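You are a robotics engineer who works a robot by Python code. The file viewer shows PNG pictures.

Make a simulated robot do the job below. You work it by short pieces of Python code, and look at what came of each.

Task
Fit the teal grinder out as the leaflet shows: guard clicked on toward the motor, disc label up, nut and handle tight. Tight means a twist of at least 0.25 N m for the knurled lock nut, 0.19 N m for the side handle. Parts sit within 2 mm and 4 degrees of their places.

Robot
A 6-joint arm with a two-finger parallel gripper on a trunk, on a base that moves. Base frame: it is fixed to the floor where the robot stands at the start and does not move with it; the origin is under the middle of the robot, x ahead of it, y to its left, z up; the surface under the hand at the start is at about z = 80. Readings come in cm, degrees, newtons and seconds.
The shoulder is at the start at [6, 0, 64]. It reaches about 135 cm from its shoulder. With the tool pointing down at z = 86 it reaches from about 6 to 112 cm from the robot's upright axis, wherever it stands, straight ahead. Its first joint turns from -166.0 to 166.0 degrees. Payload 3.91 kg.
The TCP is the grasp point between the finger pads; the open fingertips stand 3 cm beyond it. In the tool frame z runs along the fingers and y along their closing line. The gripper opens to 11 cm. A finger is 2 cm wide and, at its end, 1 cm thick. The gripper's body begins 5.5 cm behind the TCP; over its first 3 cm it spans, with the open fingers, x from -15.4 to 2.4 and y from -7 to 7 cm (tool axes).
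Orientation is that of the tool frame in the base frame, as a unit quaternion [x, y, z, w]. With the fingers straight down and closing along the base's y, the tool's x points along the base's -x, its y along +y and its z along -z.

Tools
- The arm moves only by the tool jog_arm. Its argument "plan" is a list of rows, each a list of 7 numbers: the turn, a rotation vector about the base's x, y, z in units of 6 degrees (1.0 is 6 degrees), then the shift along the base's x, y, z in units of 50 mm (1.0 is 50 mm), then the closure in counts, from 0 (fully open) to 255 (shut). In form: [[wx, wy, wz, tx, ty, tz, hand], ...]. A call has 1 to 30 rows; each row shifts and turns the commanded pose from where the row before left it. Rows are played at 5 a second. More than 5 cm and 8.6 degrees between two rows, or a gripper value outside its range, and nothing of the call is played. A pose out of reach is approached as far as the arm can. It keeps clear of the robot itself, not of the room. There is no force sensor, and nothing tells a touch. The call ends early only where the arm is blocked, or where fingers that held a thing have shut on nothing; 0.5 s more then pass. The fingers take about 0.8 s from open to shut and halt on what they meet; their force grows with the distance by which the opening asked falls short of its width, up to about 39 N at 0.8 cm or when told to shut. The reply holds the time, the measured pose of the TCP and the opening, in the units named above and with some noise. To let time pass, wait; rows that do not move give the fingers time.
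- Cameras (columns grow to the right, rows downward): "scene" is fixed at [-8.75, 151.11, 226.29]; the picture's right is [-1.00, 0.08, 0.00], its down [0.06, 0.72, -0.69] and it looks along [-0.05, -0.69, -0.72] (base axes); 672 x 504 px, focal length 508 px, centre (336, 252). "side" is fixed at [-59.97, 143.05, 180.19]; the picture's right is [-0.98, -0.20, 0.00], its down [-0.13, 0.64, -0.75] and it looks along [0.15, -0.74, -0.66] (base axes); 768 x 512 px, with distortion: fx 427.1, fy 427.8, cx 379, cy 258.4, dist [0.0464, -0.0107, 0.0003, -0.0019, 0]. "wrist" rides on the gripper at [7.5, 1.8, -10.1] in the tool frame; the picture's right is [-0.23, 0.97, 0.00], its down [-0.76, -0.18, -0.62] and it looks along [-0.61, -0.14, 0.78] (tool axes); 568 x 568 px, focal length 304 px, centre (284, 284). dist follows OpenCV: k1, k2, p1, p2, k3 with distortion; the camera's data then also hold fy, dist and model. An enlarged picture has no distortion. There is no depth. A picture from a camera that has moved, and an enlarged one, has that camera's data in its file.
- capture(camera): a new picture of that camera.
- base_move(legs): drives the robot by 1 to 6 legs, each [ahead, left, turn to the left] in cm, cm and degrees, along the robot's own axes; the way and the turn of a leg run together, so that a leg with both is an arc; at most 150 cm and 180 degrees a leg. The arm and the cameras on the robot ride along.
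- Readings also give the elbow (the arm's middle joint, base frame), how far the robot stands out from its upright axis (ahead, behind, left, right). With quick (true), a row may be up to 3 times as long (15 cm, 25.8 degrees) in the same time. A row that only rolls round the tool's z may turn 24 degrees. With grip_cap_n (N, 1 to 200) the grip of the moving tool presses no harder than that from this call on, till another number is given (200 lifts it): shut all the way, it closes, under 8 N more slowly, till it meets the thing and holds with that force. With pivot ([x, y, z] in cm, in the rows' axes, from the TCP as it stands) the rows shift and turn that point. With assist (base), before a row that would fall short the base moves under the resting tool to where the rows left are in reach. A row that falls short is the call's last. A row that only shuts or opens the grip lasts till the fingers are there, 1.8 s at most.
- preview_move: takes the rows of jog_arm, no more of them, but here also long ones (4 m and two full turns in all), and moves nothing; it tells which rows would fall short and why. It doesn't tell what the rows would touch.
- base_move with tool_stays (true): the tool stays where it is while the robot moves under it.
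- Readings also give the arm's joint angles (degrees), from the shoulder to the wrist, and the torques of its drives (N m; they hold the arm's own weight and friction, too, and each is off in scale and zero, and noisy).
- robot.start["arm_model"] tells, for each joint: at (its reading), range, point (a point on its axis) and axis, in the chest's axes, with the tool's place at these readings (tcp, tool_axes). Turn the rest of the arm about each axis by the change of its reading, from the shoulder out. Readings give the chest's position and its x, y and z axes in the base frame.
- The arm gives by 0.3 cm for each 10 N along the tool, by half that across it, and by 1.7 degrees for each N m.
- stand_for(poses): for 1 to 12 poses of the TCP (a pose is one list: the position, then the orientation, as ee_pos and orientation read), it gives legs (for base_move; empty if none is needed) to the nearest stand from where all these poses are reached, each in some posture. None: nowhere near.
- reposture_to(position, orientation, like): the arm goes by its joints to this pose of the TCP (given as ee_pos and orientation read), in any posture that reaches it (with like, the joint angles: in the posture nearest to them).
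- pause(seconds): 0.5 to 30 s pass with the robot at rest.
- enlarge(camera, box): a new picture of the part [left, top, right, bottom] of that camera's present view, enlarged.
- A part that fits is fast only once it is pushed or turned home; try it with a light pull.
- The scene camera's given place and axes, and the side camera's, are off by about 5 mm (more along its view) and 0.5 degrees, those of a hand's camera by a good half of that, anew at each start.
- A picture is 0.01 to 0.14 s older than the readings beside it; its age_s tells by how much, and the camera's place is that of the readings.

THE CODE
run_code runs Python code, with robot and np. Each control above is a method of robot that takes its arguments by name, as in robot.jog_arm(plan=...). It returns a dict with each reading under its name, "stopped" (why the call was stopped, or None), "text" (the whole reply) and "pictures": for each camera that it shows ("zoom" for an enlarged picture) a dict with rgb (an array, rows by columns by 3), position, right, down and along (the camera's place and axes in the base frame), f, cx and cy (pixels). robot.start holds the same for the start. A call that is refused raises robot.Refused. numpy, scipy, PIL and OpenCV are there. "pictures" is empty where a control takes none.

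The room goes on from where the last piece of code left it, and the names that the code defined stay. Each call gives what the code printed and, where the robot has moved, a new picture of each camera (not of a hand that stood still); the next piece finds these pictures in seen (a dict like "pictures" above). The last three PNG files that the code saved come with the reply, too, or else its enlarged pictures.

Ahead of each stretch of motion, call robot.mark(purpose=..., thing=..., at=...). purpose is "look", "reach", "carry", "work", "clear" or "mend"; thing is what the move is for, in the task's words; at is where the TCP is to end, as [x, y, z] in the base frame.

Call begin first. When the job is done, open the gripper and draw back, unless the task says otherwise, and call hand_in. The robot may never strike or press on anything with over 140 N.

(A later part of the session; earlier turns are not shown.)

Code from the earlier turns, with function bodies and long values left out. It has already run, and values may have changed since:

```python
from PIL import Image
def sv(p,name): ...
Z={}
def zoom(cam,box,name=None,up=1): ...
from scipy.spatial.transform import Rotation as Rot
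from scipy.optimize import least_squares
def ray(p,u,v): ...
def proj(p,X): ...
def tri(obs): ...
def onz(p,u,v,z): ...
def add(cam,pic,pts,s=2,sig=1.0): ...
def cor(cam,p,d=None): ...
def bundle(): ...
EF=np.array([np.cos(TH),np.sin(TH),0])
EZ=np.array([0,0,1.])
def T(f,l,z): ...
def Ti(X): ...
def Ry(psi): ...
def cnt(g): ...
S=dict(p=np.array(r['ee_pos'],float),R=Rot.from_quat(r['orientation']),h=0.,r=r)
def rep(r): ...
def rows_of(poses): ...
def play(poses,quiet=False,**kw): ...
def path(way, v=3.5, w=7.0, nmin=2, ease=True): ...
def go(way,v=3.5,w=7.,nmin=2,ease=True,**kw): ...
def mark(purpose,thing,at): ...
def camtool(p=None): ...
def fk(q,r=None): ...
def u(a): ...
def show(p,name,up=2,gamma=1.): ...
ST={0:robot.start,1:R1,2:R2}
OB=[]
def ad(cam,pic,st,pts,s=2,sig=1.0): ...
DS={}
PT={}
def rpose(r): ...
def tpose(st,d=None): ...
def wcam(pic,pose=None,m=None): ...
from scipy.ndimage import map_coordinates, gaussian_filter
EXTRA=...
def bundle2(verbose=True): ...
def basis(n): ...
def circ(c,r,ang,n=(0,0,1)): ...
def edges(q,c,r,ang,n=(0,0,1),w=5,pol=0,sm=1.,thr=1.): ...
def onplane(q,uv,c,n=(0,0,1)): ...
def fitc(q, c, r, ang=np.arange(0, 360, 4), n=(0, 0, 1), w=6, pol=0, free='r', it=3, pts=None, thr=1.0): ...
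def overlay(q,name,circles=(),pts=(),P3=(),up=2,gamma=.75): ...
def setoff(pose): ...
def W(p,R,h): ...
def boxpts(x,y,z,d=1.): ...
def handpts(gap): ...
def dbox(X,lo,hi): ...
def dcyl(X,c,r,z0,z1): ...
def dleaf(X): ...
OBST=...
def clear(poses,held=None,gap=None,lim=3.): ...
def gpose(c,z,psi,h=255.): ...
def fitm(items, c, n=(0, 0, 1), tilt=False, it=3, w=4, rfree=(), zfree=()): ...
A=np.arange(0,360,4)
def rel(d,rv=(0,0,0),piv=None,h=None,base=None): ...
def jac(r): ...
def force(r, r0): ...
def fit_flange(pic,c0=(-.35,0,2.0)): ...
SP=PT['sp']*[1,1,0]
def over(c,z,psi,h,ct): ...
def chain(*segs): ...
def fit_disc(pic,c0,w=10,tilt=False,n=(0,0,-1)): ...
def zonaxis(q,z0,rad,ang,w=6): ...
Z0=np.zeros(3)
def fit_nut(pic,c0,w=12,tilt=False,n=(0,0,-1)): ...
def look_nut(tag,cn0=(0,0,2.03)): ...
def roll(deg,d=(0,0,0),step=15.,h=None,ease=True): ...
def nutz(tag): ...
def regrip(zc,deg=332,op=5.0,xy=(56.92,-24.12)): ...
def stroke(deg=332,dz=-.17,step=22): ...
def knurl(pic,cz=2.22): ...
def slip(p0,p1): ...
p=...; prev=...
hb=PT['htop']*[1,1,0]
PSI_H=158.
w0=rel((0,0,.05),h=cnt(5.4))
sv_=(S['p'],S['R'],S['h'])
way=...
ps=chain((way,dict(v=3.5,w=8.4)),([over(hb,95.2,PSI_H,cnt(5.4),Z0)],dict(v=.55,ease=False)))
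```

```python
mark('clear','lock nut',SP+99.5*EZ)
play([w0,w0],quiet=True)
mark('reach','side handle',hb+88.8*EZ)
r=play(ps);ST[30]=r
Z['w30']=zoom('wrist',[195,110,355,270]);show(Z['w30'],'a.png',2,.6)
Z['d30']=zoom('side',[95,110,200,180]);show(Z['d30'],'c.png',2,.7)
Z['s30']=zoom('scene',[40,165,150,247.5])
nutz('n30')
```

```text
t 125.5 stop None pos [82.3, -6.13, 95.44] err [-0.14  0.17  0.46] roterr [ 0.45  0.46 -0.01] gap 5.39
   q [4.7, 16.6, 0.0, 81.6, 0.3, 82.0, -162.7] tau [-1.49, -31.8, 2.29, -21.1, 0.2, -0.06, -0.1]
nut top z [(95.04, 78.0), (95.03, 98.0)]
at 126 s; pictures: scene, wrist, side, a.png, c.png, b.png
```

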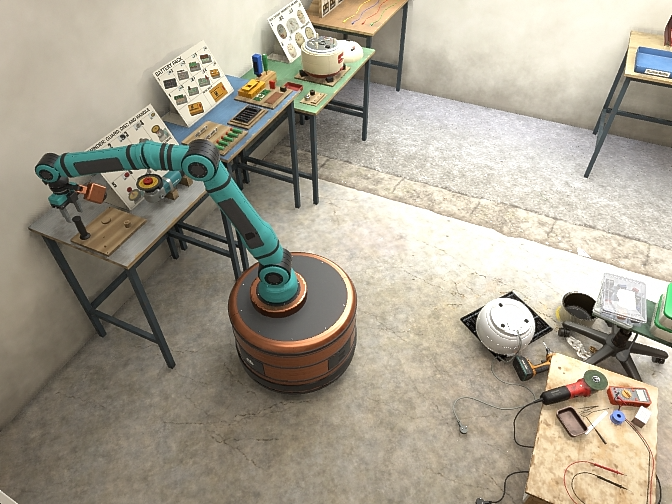

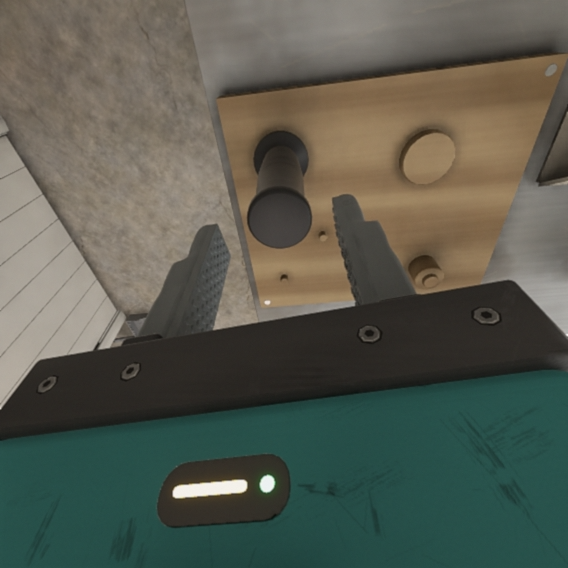

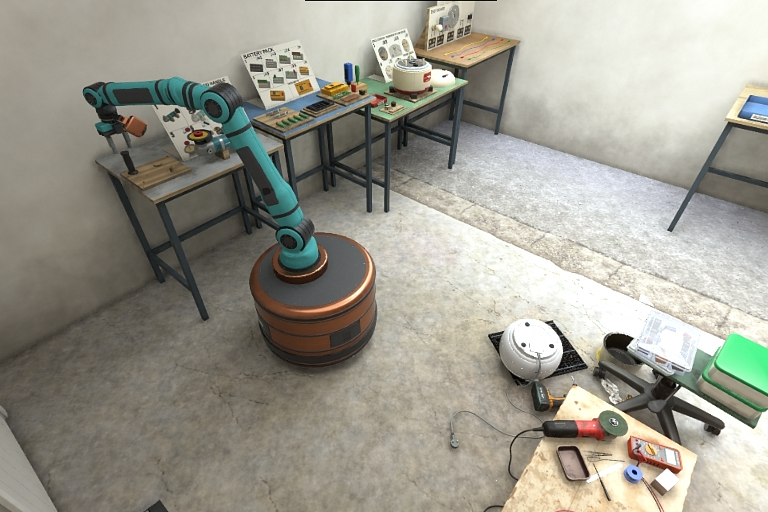

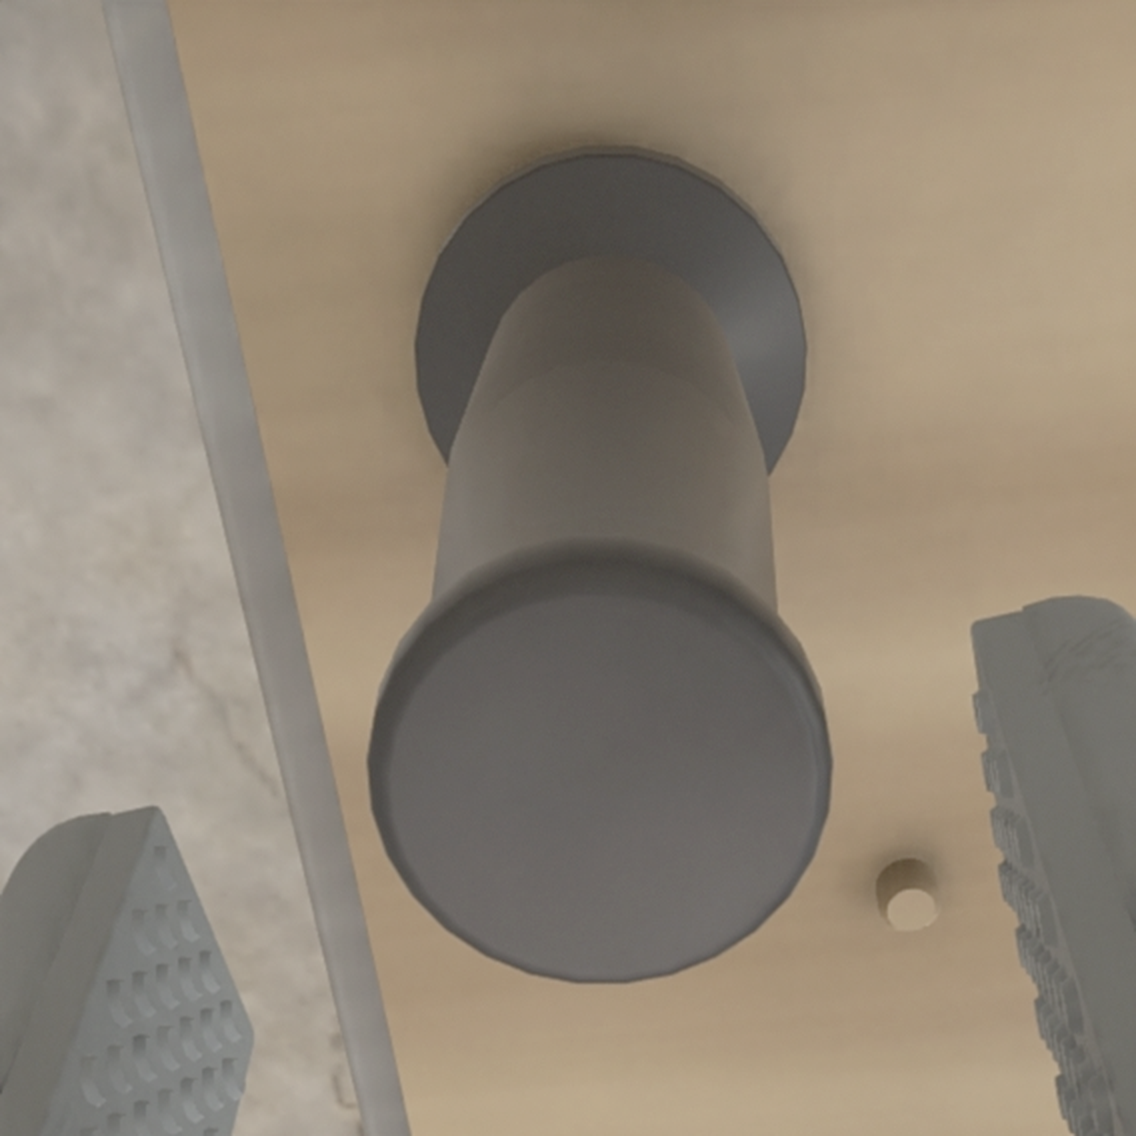

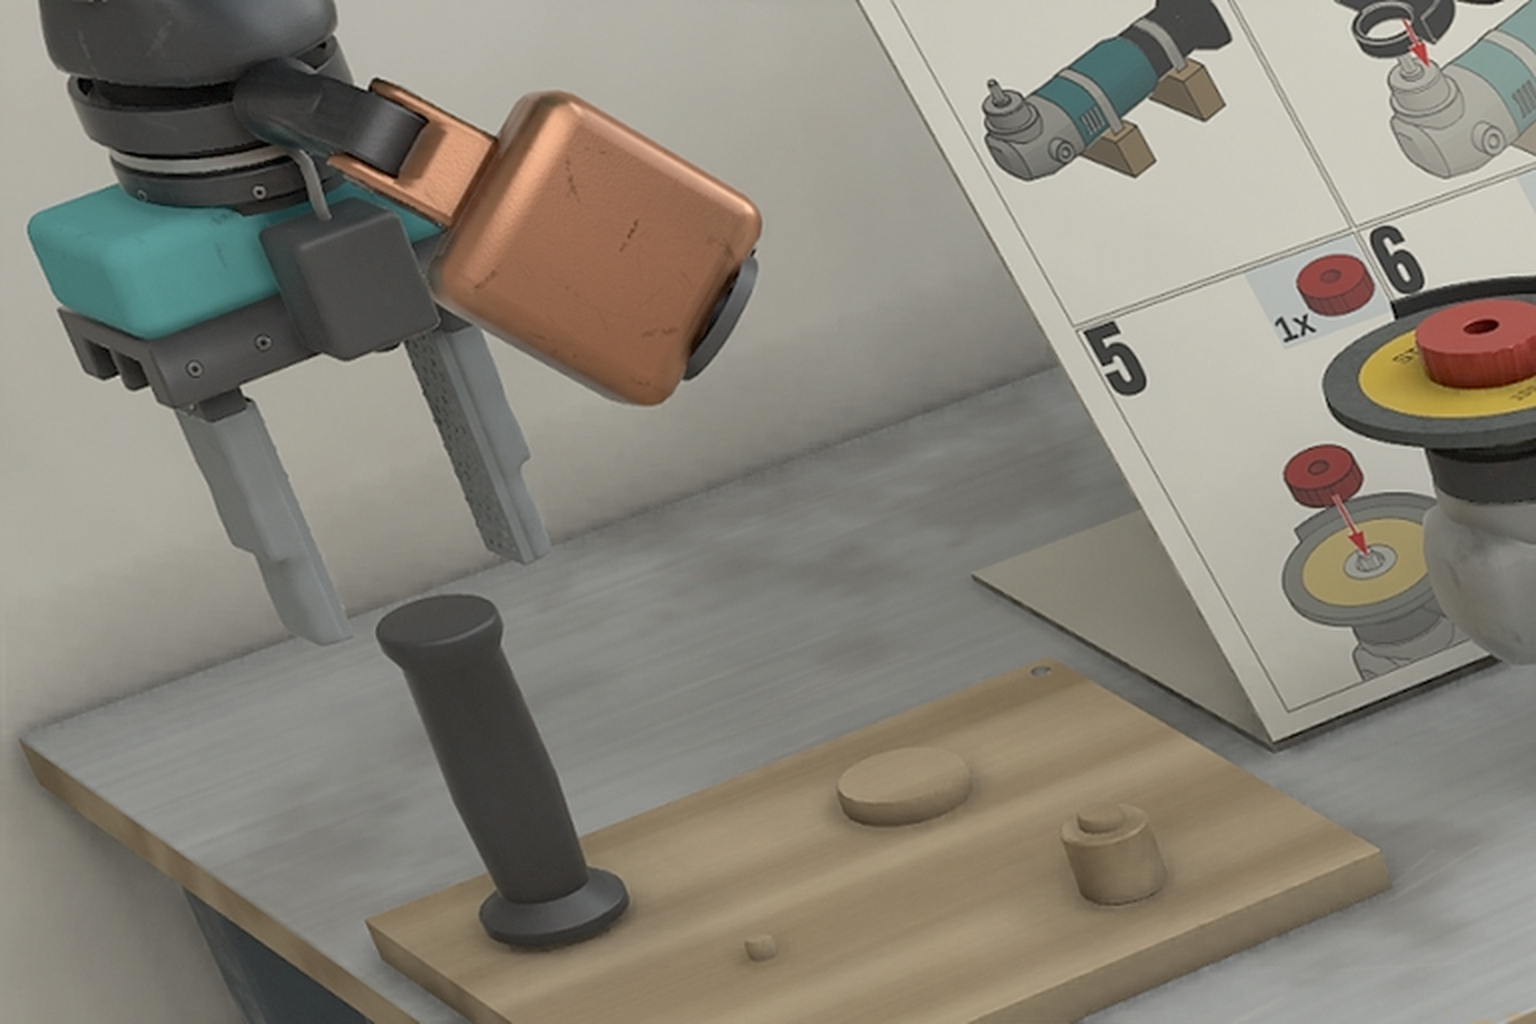

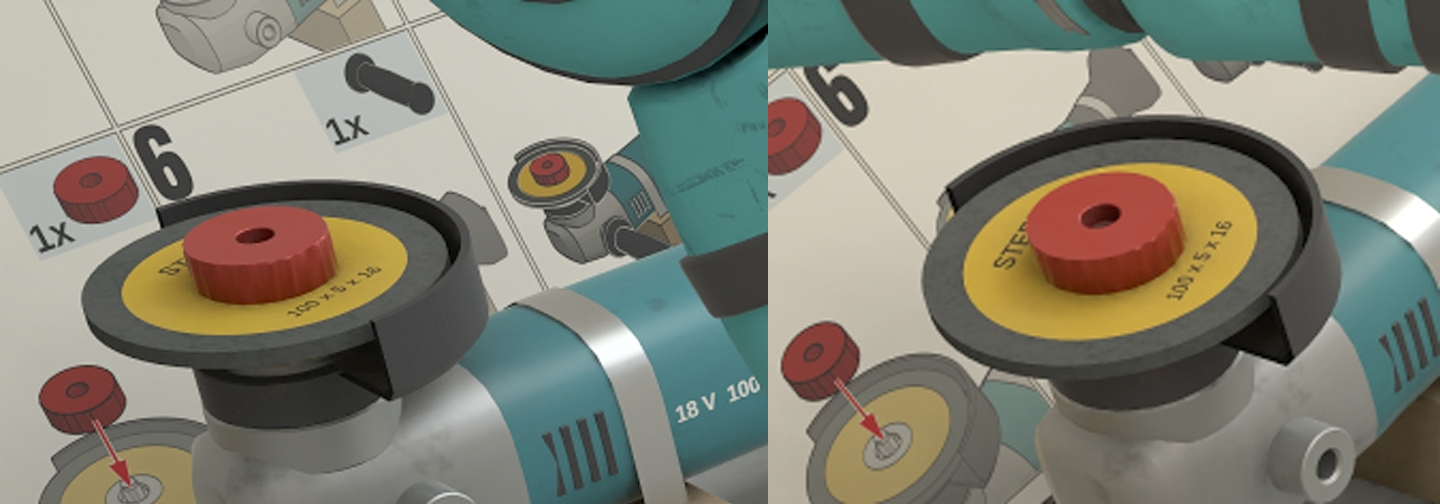

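```python
from scipy.spatial import ConvexHull
Z['w30b']=zoom('wrist',[200,0,568,368])
ad('wrist',Z['w30'],30,dict(peg1=(910,909)));ad('wrist',Z['w8'],8,dict(peg1=(604,1076)));ad('wrist',Z['w2_r'],2,dict(peg1=(1104,666)))
show(Z['w30b'],'c.png',2,.7)
A2=np.arange(0,360,5)
def hulls(q,c,n,prof):
    C=[proj(q,circ(c+h*n,r,A2,n)) for h,r in prof];return [ConvexHull(np.vstack([C[i],C[i+1]])) for i in range(len(C)-1)]
def sdist(H,uv): return np.min([np.max(uv@h.equations[:,:2].T+h.equations[:,2],1) for h in H],0)
def outline(q,c,n,prof,step=4.):
    H=hulls(q,c,n,prof);X=[];N=[]
    for h in H:
        V=h.points[h.vertices];V=np.vstack([V,V[:1]]);L=np.r_[0,np.cumsum(np.linalg.norm(np.diff(V,axis=0),axis=1))];s=np.arange(0,L[-1],step)
        x=np.stack([np.interp(s,L,V[:,k]) for k in(0,1)],1);nn=h.equations[np.argmax(x@h.equations[:,:2].T+h.equations[:,2],1),:2];ok=sdist(H,x)>-.05
        X.append(x[ok]);N.append(nn[ok])
    return np.vstack(X),np.vstack(N)
def sedges(q,X,N,w,pol=1,thr=1.5):
    g=gaussian_filter(q['rgb'].astype(float).mean(2),1.);s=np.arange(-w,w+.01,.2);pp=X[:,None]+s[None,:,None]*N[:,None]
    v=map_coordinates(g,[pp[...,1]-.5,pp[...,0]-.5],order=3,mode='nearest');d=np.gradient(v,.2,axis=1);d=np.abs(d) if pol==0 else d*pol;i=d.argmax(1);k=np.arange(len(X))
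    ok=(i>1)&(i<len(s)-2)&(d[k,i]>thr)&(X.min(1)>w)&(X[:,0]<g.shape[1]-w)&(X[:,1]<g.shape[0]-w);return pp[k,i][ok]
def fitsil(views,c,n,pf,par,freepar=False,w=5,it=3,tilt=True,prior=None):
    c=np.array(c,float);n=np.array(n,float);par=np.array(par,float)
    for k in range(it):
        a,b,n=basis(n);UV=[]
        for q,msk in views:
            X,N=outline(q,c,n,pf(par))
            if msk is not None: ok=msk(X);X,N=X[ok],N[ok]
            UV.append(sedges(q,X,N,w if k==0 else 2.5))
        def un(x):
            nn=n+(x[3]*a+x[4]*b)/10*(1 if tilt else 0);return c+x[:3],nn/np.linalg.norm(nn),par+(x[5:] if freepar else 0)
        def f(x):
            cc,nn,pp=un(x);return np.concatenate([sdist(hulls(q,cc,nn,pf(pp)),uv) for (q,_),uv in zip(views,UV) if len(uv)]+[x[3:]*.5]+([prior(cc,nn)] if prior else []))
        s=least_squares(f,np.zeros(5+(len(par) if freepar else 0)),loss='soft_l1' if k==0 else 'cauchy',f_scale=.5,max_nfev=15);c,n,par=un(s.x)
    print('c',np.array2string(c,precision=3),'n',np.degrees(n),par if freepar else '','med',round(float(np.median(np.abs(s.fun))),2),[len(x) for x in UV]);return c,n,par,UV
def HP(p): return [(0,p[0]),(p[1],p[0]),(p[2],p[3]),(p[4],p[5]),(p[6],p[7]),(p[8],p[9]),(p[10]-.12,p[9]),(p[10],p[9]-.12)]
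hp0=[2,.4,1.,1.2,5,1.42,9,1.3,9.5,1.7,10.1]
bundle2()
qd=cor('side',Z['d_h']);qs=cor('scene',Z['s_parts2']);qw=wcam(Z['w30'],tpose(30))
ch,nh,hp,UV=fitsil([(qd,None),(qs,None),(qw,None)],hb+81.25*EZ,EZ,HP,hp0,True,w=8,it=4)
overlay(qd,'a.png',[(ch+h*nh,r_,nh) for h,r_ in HP(hp)],UV[0],up=1.5,gamma=.6);overlay(qw,'b.png',[(ch+h*nh,r_,nh) for h,r_ in HP(hp)],UV[2],up=1.5,gamma=.6)
```

```text
rms 6.3264521252622306 [('wrist', 'peg1', 30, 85.6), ('wrist', 'peg1', 8, 3.2), ('scene', 'sp', 0, 2.9), ('wrist', 'F_Rb', 0, 2.0), ('wrist', 'lBL', 1, 1.7), ('scene', 'f3', 0, 1.7)]
{'scene': array([ 0.1 ,  0.1 ,  0.8 ,  0.42, -0.17, -0.07]), 'side': array([-0.08, -0.19,  0.13,  0.39,  0.19, -0.05]), 'mount': array([-0.61,  0.18, -0.19,  0.16, -0.19,  0.35]), 'fin': array([0.95, 0.07, 2.97])}
{0: array([-0.05,  0.06,  0.01,  0.09, -0.08, -0.05]), 1: array([-0.04, -0.03, -0.05, -0.01,  0.13, -0.04]), 2: array([ 0.01, -0.2 , -0.14, -0.09, -0.04, -0.04]), 4: array([ 0.06, -0.04,  0.01, -0.08,  0.04,  0.12]), 8: array([ 0.  , -0.14, -0.12, -0.08, -0.01, -0.  ]), 10: array([-0.04, -0.16,  0.04, -0.06,  0.14, -0.06]), 12: array([-0.01, -0.09,  0.06,  0.01,  0.09, -0.04]), 15: array([ 0.01, -0.07, -0.02, -0.02,  0.1 , -0.04]), 16: array([ 0.02,  0.01,  0.01,  0.02,  0.07, -0.03]), 17: array([ 0.02,  0.01,  0.01,  0.02,  0.07, -0.03]), 30: array([-0.11,  2.66,  0.92,  0.64,  0.16, -0.31])}
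sd mount [0.03 0.02 0.06 0.07 0.1  0.07]
c [82.305 -6.219 81.217] n [ 0.1  -0.14 57.3 ] [ 2.08  0.61  1.    1.27  4.46  1.49  8.96  1.39  9.58  1.68 10.18] med 0.11 [303, 161, 4]
at 126 s; pictures: c.png, a.png, b.png
```

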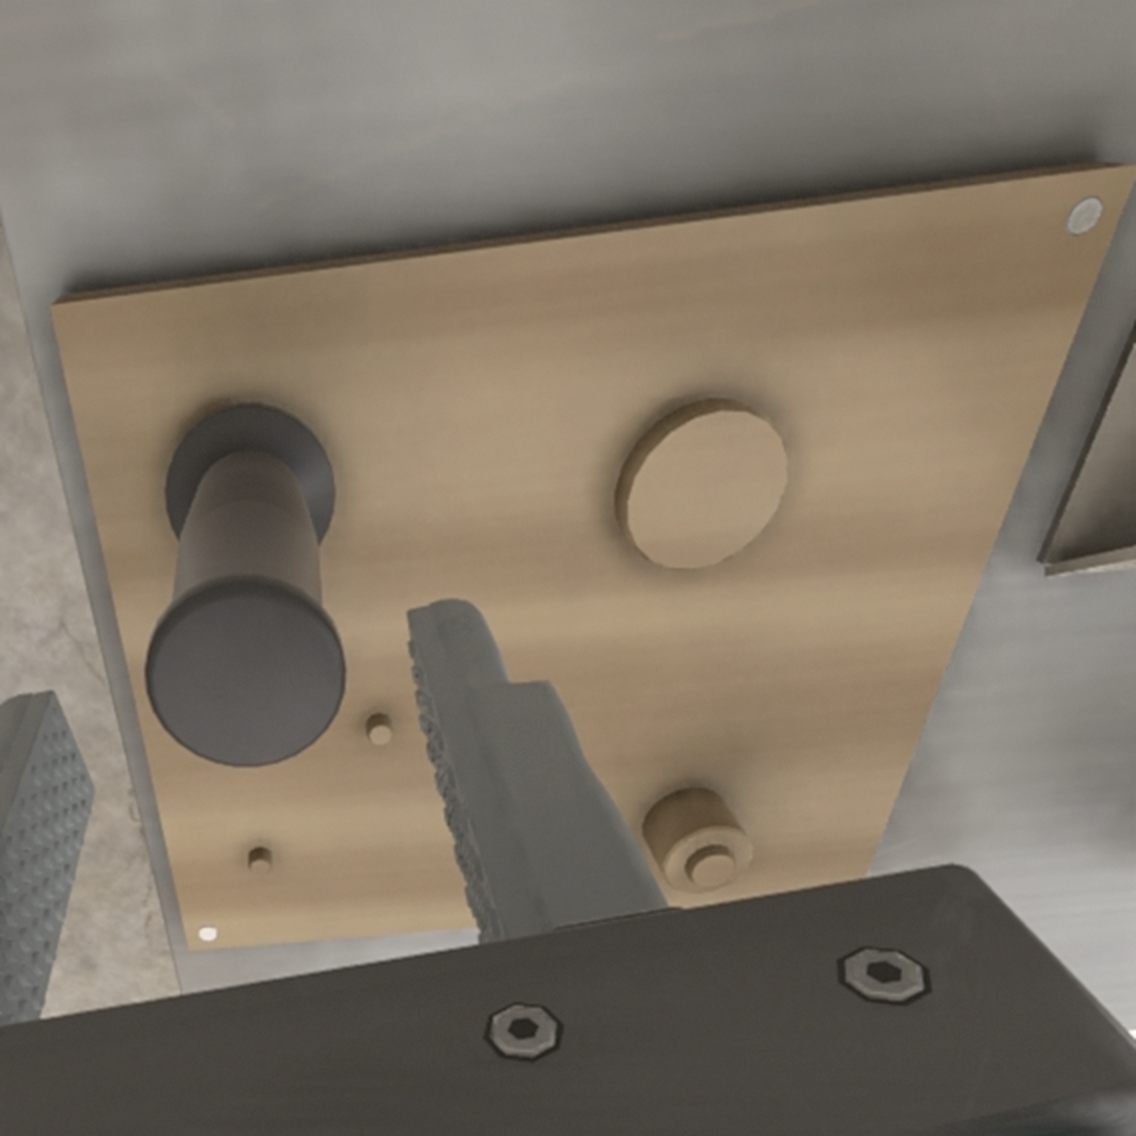

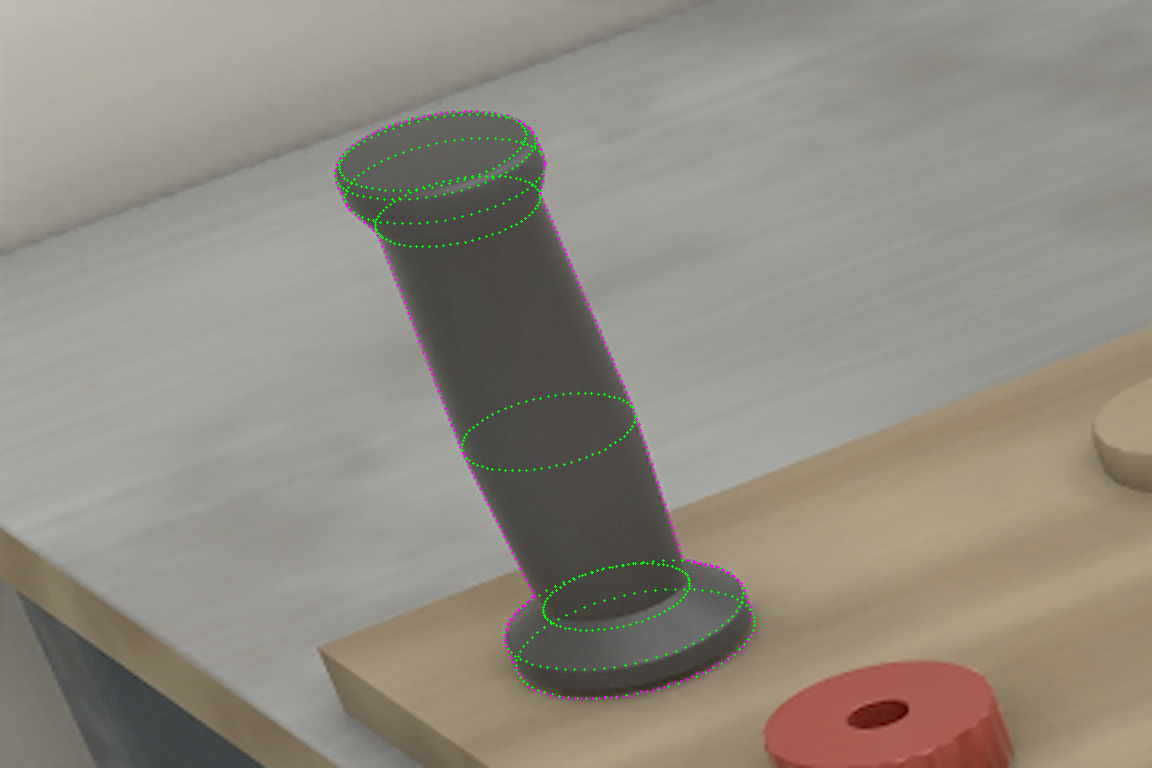

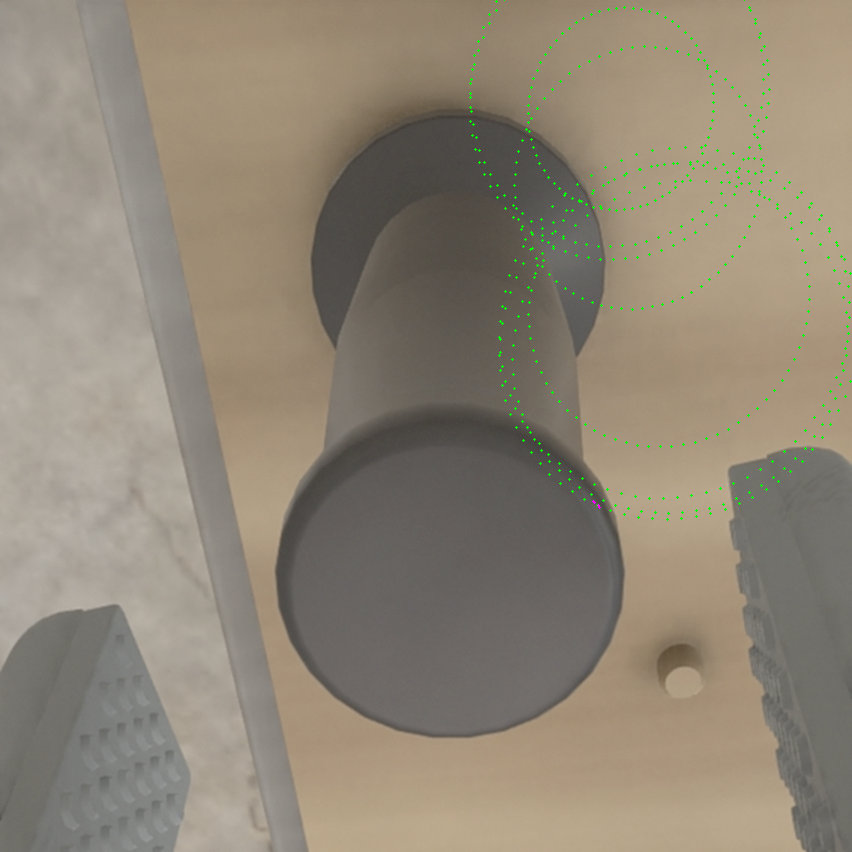

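```python
OB[:]=[o for o in OB if not(o[2]=='peg1' and o[6]==30)];DS[30]=np.zeros(6);PT.pop('peg1')
ad('wrist',Z['w30b'],30,dict(bLt=(52,304),screw=(207,933),bNt=(189,950),peg1=(260,864),screw2=(1084,215)),sig=.7)
ad('wrist',Z['w2_guard'],2,dict(screw2=(169,282)))
ad('side',Z['d30'],30,dict(screw2=(1040,671),T_b1=(195,368),T_b2=(264,342)))
ad('scene',Z['s18'],18,dict(screw2=(737,307),T_b1=(382,598),T_b2=(454,566),nut=(628,728)));ad('side',Z['d18'],18,dict(T_b1=(234,514),nut=(576,783)))
ad('wrist',Z['w18'],18,dict(nut=(618,693)))
ad('scene',Z['s10'],10,dict(T_b4=(509,273),T_b3=(444,254),T_b1=(222,187)),s=1.5);ad('side',Z['d10'],10,dict(T_b4=(293,106),T_b3=(238,82)),s=1.5,sig=1.3)
ad('scene',Z['s15'],15,dict(T_b4=(475,317),T_b3=(409,297),T_b1=(189,225)),s=1.5)
for i in '1234': PT['T_b'+i]=PT['T_s'+i]*[-1,1,1]
EXTRA.append(lambda pt:np.concatenate([pt['T_b'+i]-pt['T_s'+i]*[-1,1,1] for i in '1234'])/.02)
bundle2();print(PT['sp'],PT['hole'],PT['T_s1'],PT['T_b1'])
qd=cor('side',Z['d_h']);qs=cor('scene',Z['s_parts2']);qw=wcam(Z['w30'],tpose(30))
ch,nh,hp,UV=fitsil([(qd,None),(qs,None),(qw,None)],hb+81.22*EZ,EZ,HP,hp,True,w=8,it=4)
overlay(qw,'b.png',[(ch+h*nh,r_,nh) for h,r_ in HP(hp)],UV[2],up=1.5,gamma=.6)
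```

```text
rms 0.6781648488725881 [('scene', 'sp', 0, 2.9), ('scene', 'f3', 0, 1.8), ('side', 'sp', 4, 1.7), ('wrist', 'f3', 4, 1.6), ('side', 'bNt', 0, 1.6), ('scene', 'hole', 4, 1.6)]
{'scene': array([ 0.22,  0.08,  0.83,  0.43, -0.2 , -0.1 ]), 'side': array([ 0.01, -0.17,  0.09,  0.39,  0.16, -0.04]), 'mount': array([-0.58,  0.14, -0.22,  0.01, -0.16,  0.2 ]), 'fin': array([0.96, 0.09, 3.  ])}
{0: array([ 0.01,  0.05,  0.01,  0.06, -0.09, -0.07]), 1: array([-0.01,  0.01, -0.01,  0.01,  0.12, -0.05]), 2: array([-0.02, -0.05, -0.08, -0.04, -0.03, -0.12]), 4: array([ 0.08,  0.  ,  0.05, -0.1 ,  0.09,  0.1 ]), 8: array([-0.05,  0.05, -0.04,  0.01, -0.03,  0.05]), 10: array([-0.01, -0.05,  0.05, -0.03,  0.08, -0.04]), 12: array([-0.01, -0.09,  0.06,  0.01,  0.09, -0.04]), 15: array([ 0.02,  0.03, -0.01,  0.01,  0.06, -0.03]), 16: array([ 0.02,  0.01,  0.01,  0.02,  0.07, -0.03]), 17: array([ 0.02,  0.01,  0.01,  0.02,  0.07, -0.03]), 30: array([ 0.01,  0.02, -0.04, -0.03, -0.04,  0.02]), 18: array([-0.01, -0.04,  0.08, -0.  ,  0.04, -0.02])}
sd mount [0.02 0.02 0.05 0.06 0.08 0.06]
[ 56.79 -23.95  94.59] [ 52.48 -22.94  87.01] [ 2.32 -4.58 -6.4 ] [-2.32 -4.59 -6.4 ]
c [82.196 -6.072 81.355] n [-0.05 -0.1  57.3 ] [ 2.07  0.6   0.99  1.28  4.81  1.49  8.93  1.41  9.57  1.69 10.17] med 0.38 [304, 161, 444]
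at 126 s; pictures: b.png
```

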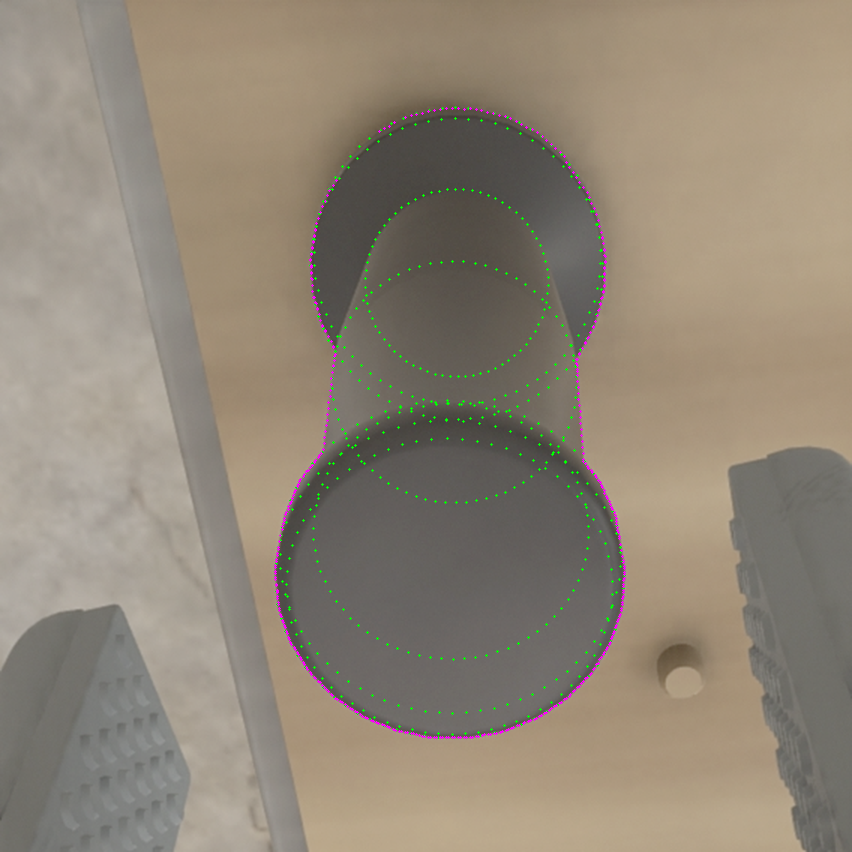

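```python
SP=PT['sp']*[1,1,0]
setoff(tpose(30));hb=ch*[1,1,0]
r=go([over(hb,93.5,PSI_H,cnt(5.2),Z0),over(hb,89.0,PSI_H,cnt(4.6),Z0)],v=1.1);ST[31]=r
Z['w31']=zoom('wrist',[170,110,400,340]);tp,tR=rpose(r);q=wcam(Z['w31'])
def fmask(gap):
    def m(X):
        ok=np.ones(len(X),bool)
        for s in(1,-1):
            H=ConvexHull(proj(q,boxpts((-1.15,1.15),(s*(gap/2-.1),s*(gap/2+2)),(-5.5,3.1),20)));ok&=sdist([H],X)>3
        H=ConvexHull(proj(q,boxpts((-2.4,2.4),(-5,5),(-7,-5.5),20)));return ok&(sdist([H],X)>4)
    return m
c0=tR.inv().apply(ch-tp);n0=tR.inv().apply(EZ);print(c0,np.degrees(n0))
c,n,_,UV=fitsil([(q,fmask(r['finger_gap']))],c0,n0,HP,hp,w=8,prior=lambda c,n:np.r_[(c[2]-c0[2])/.02])
overlay(q,'a.png',[(c+h*n,r_,n) for h,r_ in HP(hp)],UV[0],gamma=.6)
```

```text
offset [-0.13  0.2   0.42] [0.42 0.42 0.01]
t 127.5 stop None pos [82.17, -6.2, 88.96] err [-0.16  0.07  0.38] roterr [0.31 0.44 0.11] gap 4.78
   q [4.6, 17.1, 0.0, 87.7, -0.2, 75.0, -162.5] tau [-2.21, -31.78, 1.75, -20.58, 0.26, 0.0, -0.22]
[-0.03 -0.14  7.6 ] [  0.02   0.11 -57.3 ]
c [-0.041 -0.12   7.577] n [  0.09   0.17 -57.3 ]  med 0.29 [242]
at 128 s; pictures: scene, wrist, side, a.png
```

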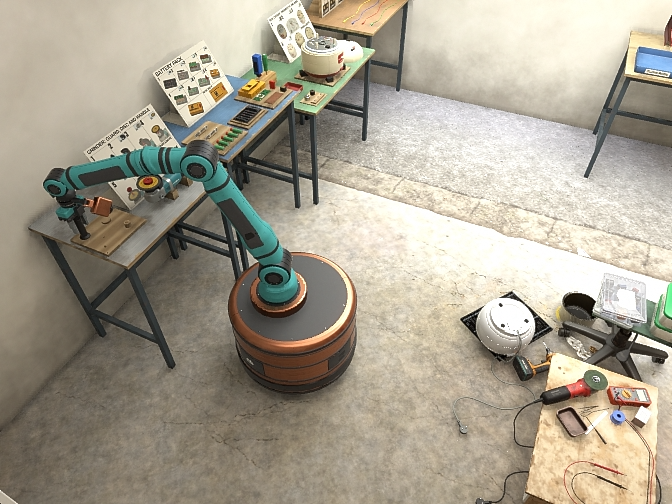

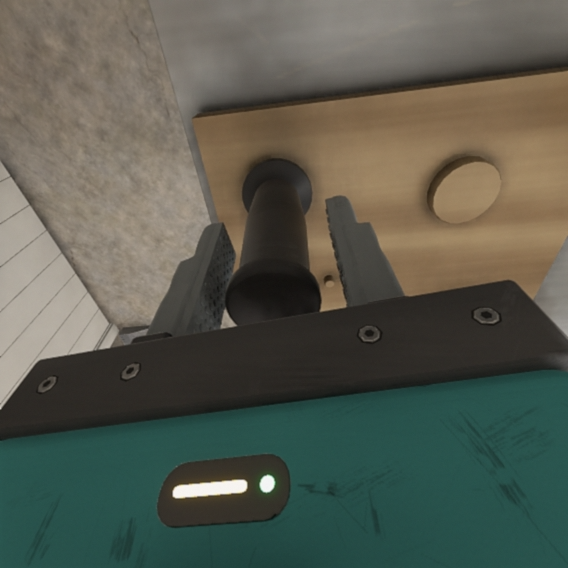

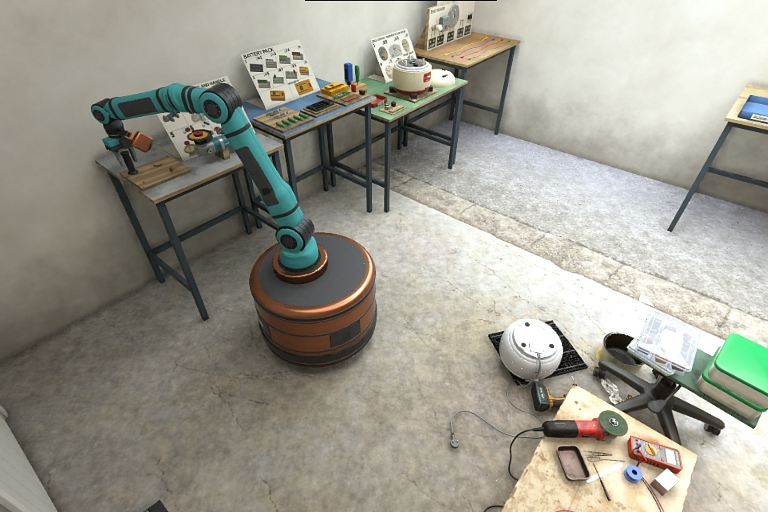

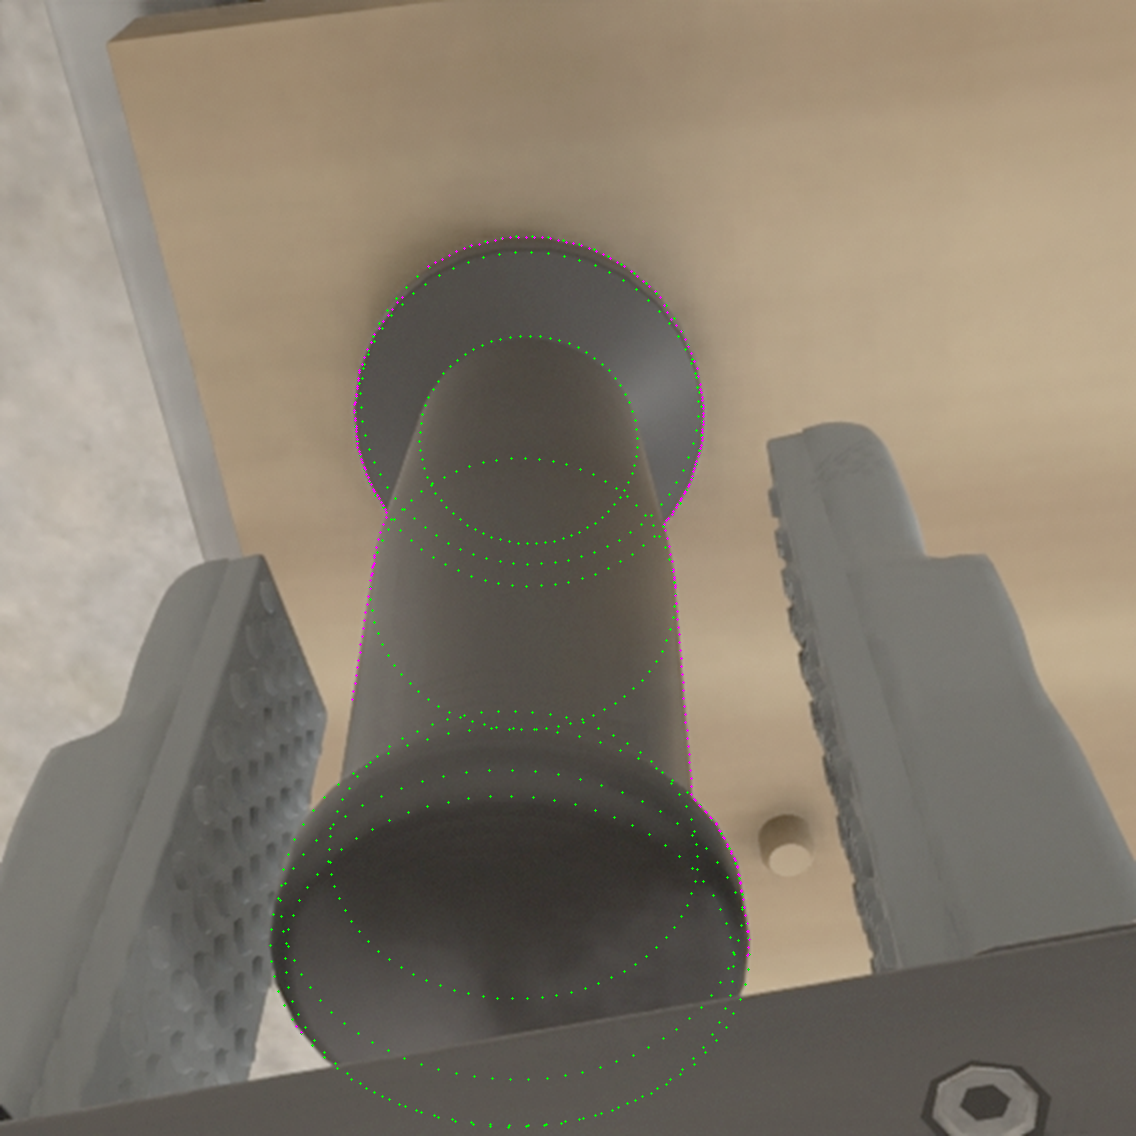

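```python
w0=rel(tR.apply([-.03,-.1,0]));r=play([w0,(w0[0],w0[1],255.)],grip_cap_n=200);force(r,ST[31])
def inhand(c0,n0,zs=.05,tag='wh'):
    global q
    Z[tag]=zoom('wrist',[170,110,400,340]);q=wcam(Z[tag])
    c,n,_,UV=fitsil([(q,fmask(S['r']['finger_gap']))],c0,n0,HP,hp,w=8,prior=lambda c,n:np.r_[(c[2]-c0[2])/zs*.5])
    overlay(q,'a.png',[(c+h*n,r_,n) for h,r_ in HP(hp)],UV[0],gamma=.6,up=1.5);return c,n
c,n=inhand(c*[1,0,1],n)
if np.hypot(c[0],c[1])<.2:
    mark('carry','side handle',T(-11.3,-1.25,87))
    r=go([rel((0,0,5))],v=1.3);ST[32]=r;force(r,ST[31])
    c,n=inhand(c,n)
    Z['d32']=zoom('side',[100,138,154,174]);show(Z['d32'],'b.png',2,.6)
    Z['s32']=zoom('scene',[55,200,111,242]);show(Z['s32'],'c.png',1.5,.6)
```

```text
t 128.9 stop None pos [82.13, -5.94, 89.08] err [-0.21  0.22  0.5 ] roterr [0.42 0.42 0.11] gap 3.22
   q [4.5, 17.0, 0.0, 87.7, 0.0, 74.9, -162.5] tau [-0.42, -31.25, 2.58, -20.4, 0.14, 0.05, -0.16]
   dtau [ 1.79  0.53  0.18 -0.12  0.05  0.06] F [ 0.23 -2.38 -0.56] F(f,l,z) [ 1.35 -1.97 -0.56]
c [-0.016  0.028  7.585] n [  2.26   0.76 -57.25]  med 0.33 [120]
t 130.5 stop None pos [82.06, -6.07, 93.74] err [-0.28  0.09  0.16] roterr [0.31 0.44 0.11] gap 3.22
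   q [4.5, 16.3, 0.0, 83.6, -0.1, 79.8, -162.5] tau [-1.57, -31.78, 2.16, -22.21, 0.29, 0.0, -0.19]
   dtau [ 0.64  0.   -1.63  0.03  0.    0.03] F [ 3.38 -1.11  1.37] F(f,l,z) [3.49 0.67 1.37]
c [0.027 0.046 7.573] n [ -2.26  -2.22 -57.21]  med 0.29 [117]
at 131 s; pictures: scene, wrist, side, a.png, b.png, c.png
```

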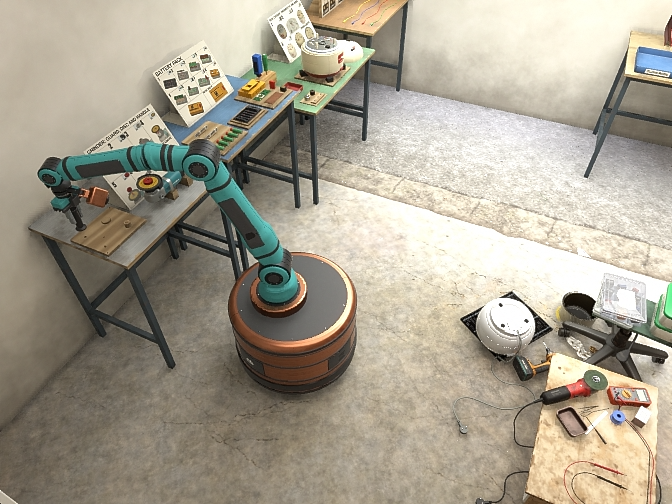

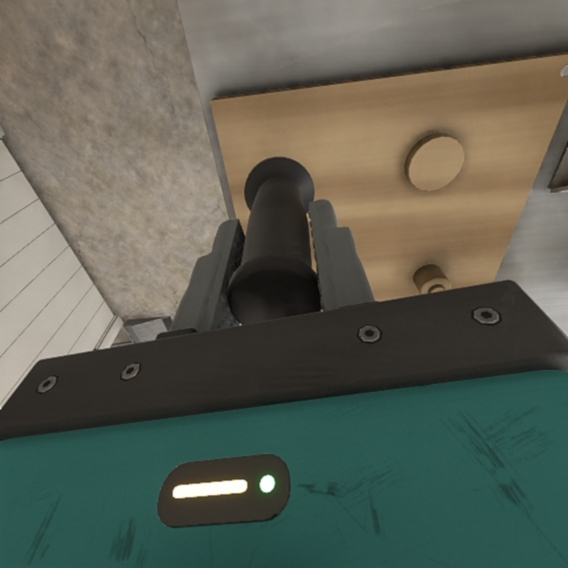

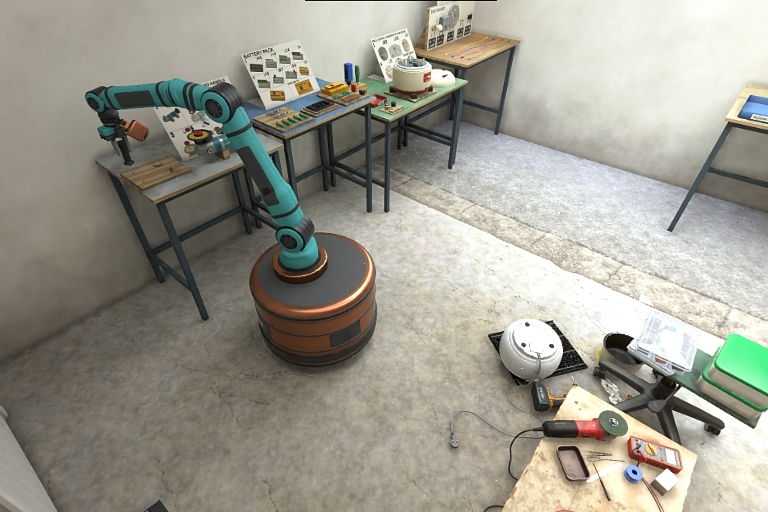

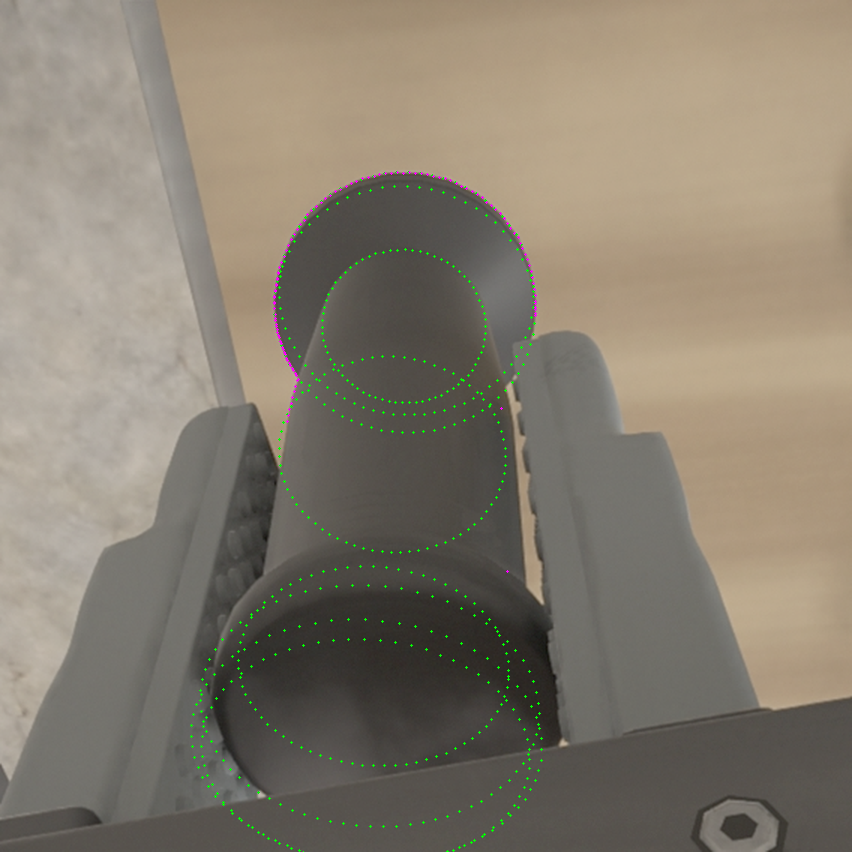

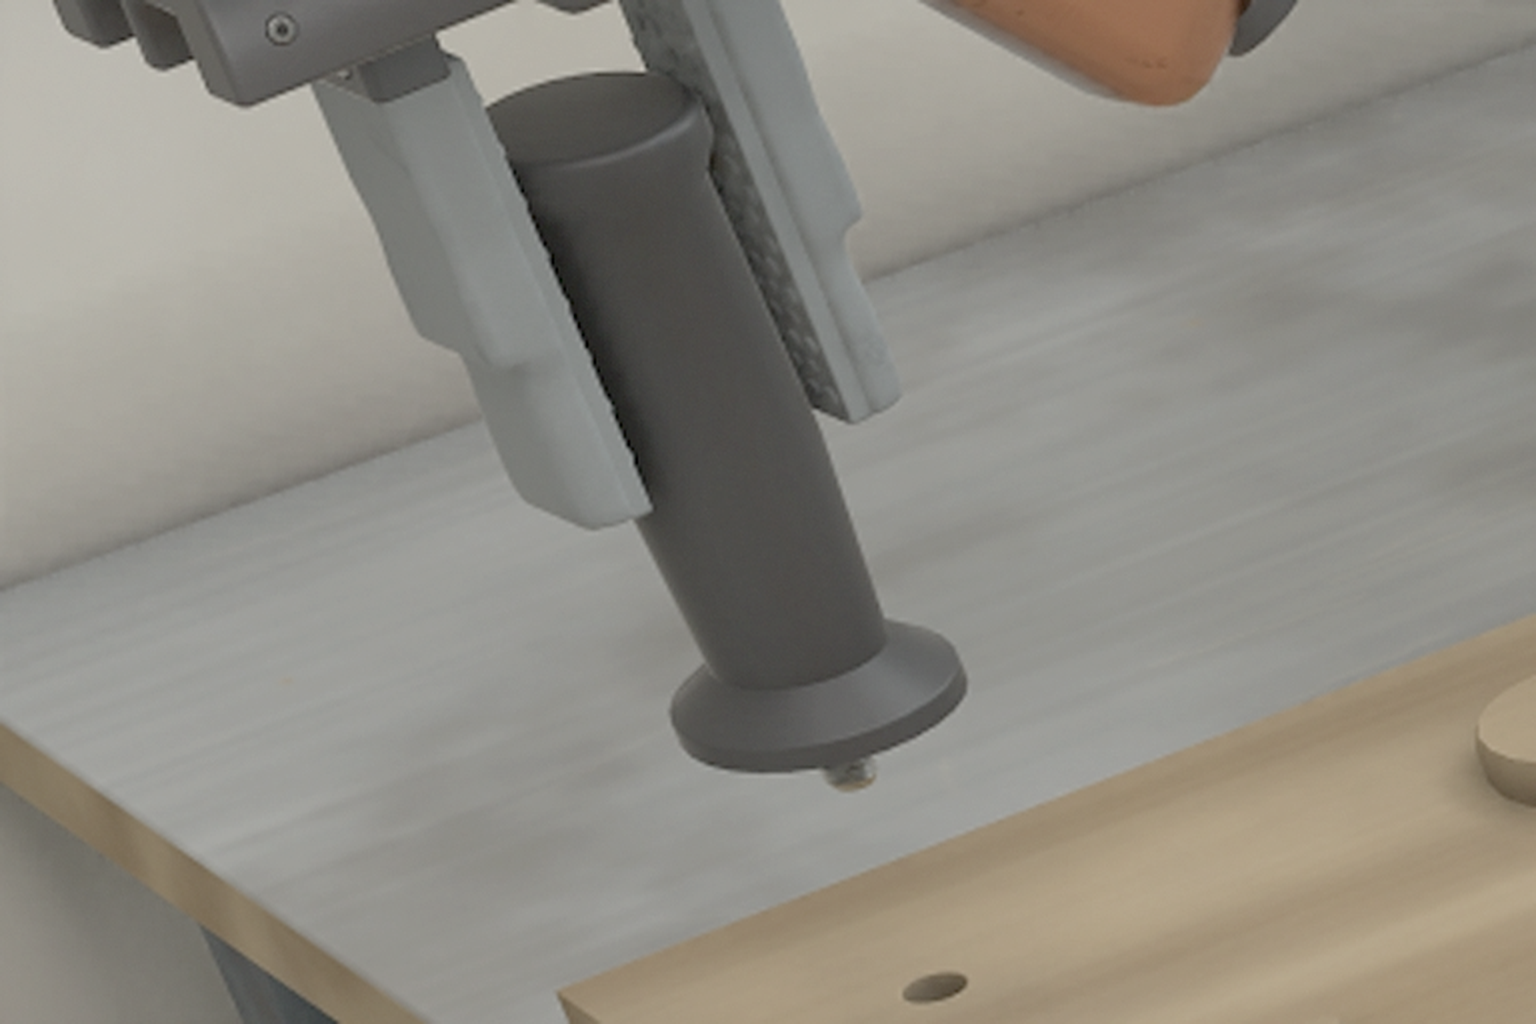

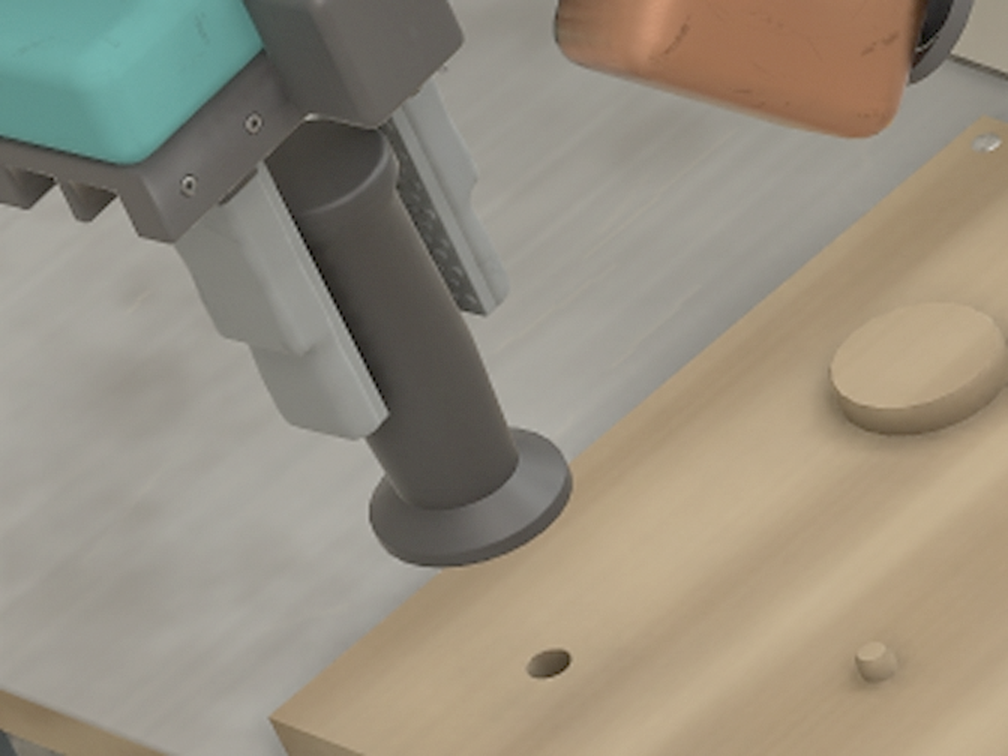

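```python
qd=cor('side',Z['d32']);qs=cor('scene',Z['s32']);DS[32]=DS[30]
ad('side',Z['d32'],32,dict(T_b1=(282,29)),sig=1.5);ad('scene',Z['s32'],32,dict(T_b1=(189,185),T_b2=(254,123)),s=1.5,sig=1.3)
tp,tR=tpose(32)
c,n,_,UV=fitsil([(qd,lambda X:X[:,1]>265),(qs,lambda X:X[:,1]>295),(wcam(Z['wh'],(tp,tR)),lambda X:X[:,1]<215)],tp+tR.apply([0,0,7.58]),EZ,HP,hp,tilt=False)
print(tR.inv().apply(c-tp))
overlay(qd,'a.png',[(c,2.07),(c-1.1*EZ,.4),(c-1.2*EZ,.3),(c-1.5*EZ,.3)],gamma=.6)
qa=cor('side',Z['d5']);qb=cor('scene',Z['s_head']);qc=wcam(Z['w_gr2'],tpose(0));q1=wcam(Z['w1_head'],tpose(1))
cb,nb,BR,BZ,UV=fitm([(qa,'hole',.42,0,A,1),(qb,'hole',.42,0,A,1),(cor('side',Z['d_head']),'hole',.42,0,A,1)],PT['hole'],-EF,rfree=['hole'],w=3)
hole=PT['hole'];cs=[(hole,.42,-EF),(hole,.95,-EF),(hole+.06*EF,1.0,-EF),(hole+1.3*EF,1.0,-EF)]
overlay(q1,'b.png',cs,gamma=.8)
ims=[]
for qq,k in((qa,0),(qb,1),(qc,2)):
    overlay(qq,'t.png',cs,up=5);x=proj(qq,hole)*5;ims.append(np.array(Image.open('t.png').crop((int(x[0]-300),int(x[1]-250),int(x[0]+200),int(x[1]+250)))))
import os;os.remove('t.png');Image.fromarray(np.hstack(ims)).save('c.png')
qd0=cor('side',Z['d_head']);print('table edge',Ti(onz(qd0,1140/2,912/2,80)),Ti(onz(qd0,1480/2,760/2,80)),Ti(hole))
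```

```text
c [82.08  -6.096 86.161] n [ 0.   0.  57.3]  med 0.67 [80, 46, 90]
[0.02 0.02 7.54]
c [ 52.51  -22.92   86.961] n(deg) [-50.06  27.86   0.  ] {'hole': 0.439} {'hole': 0.0} med 0.31 [90, 90, 90]
table edge [-11.61 -10.75  80.  ] [-11.54 -20.69  80.  ] [-3.66 -1.24 87.01]
at 131 s; pictures: a.png, b.png, c.png
```

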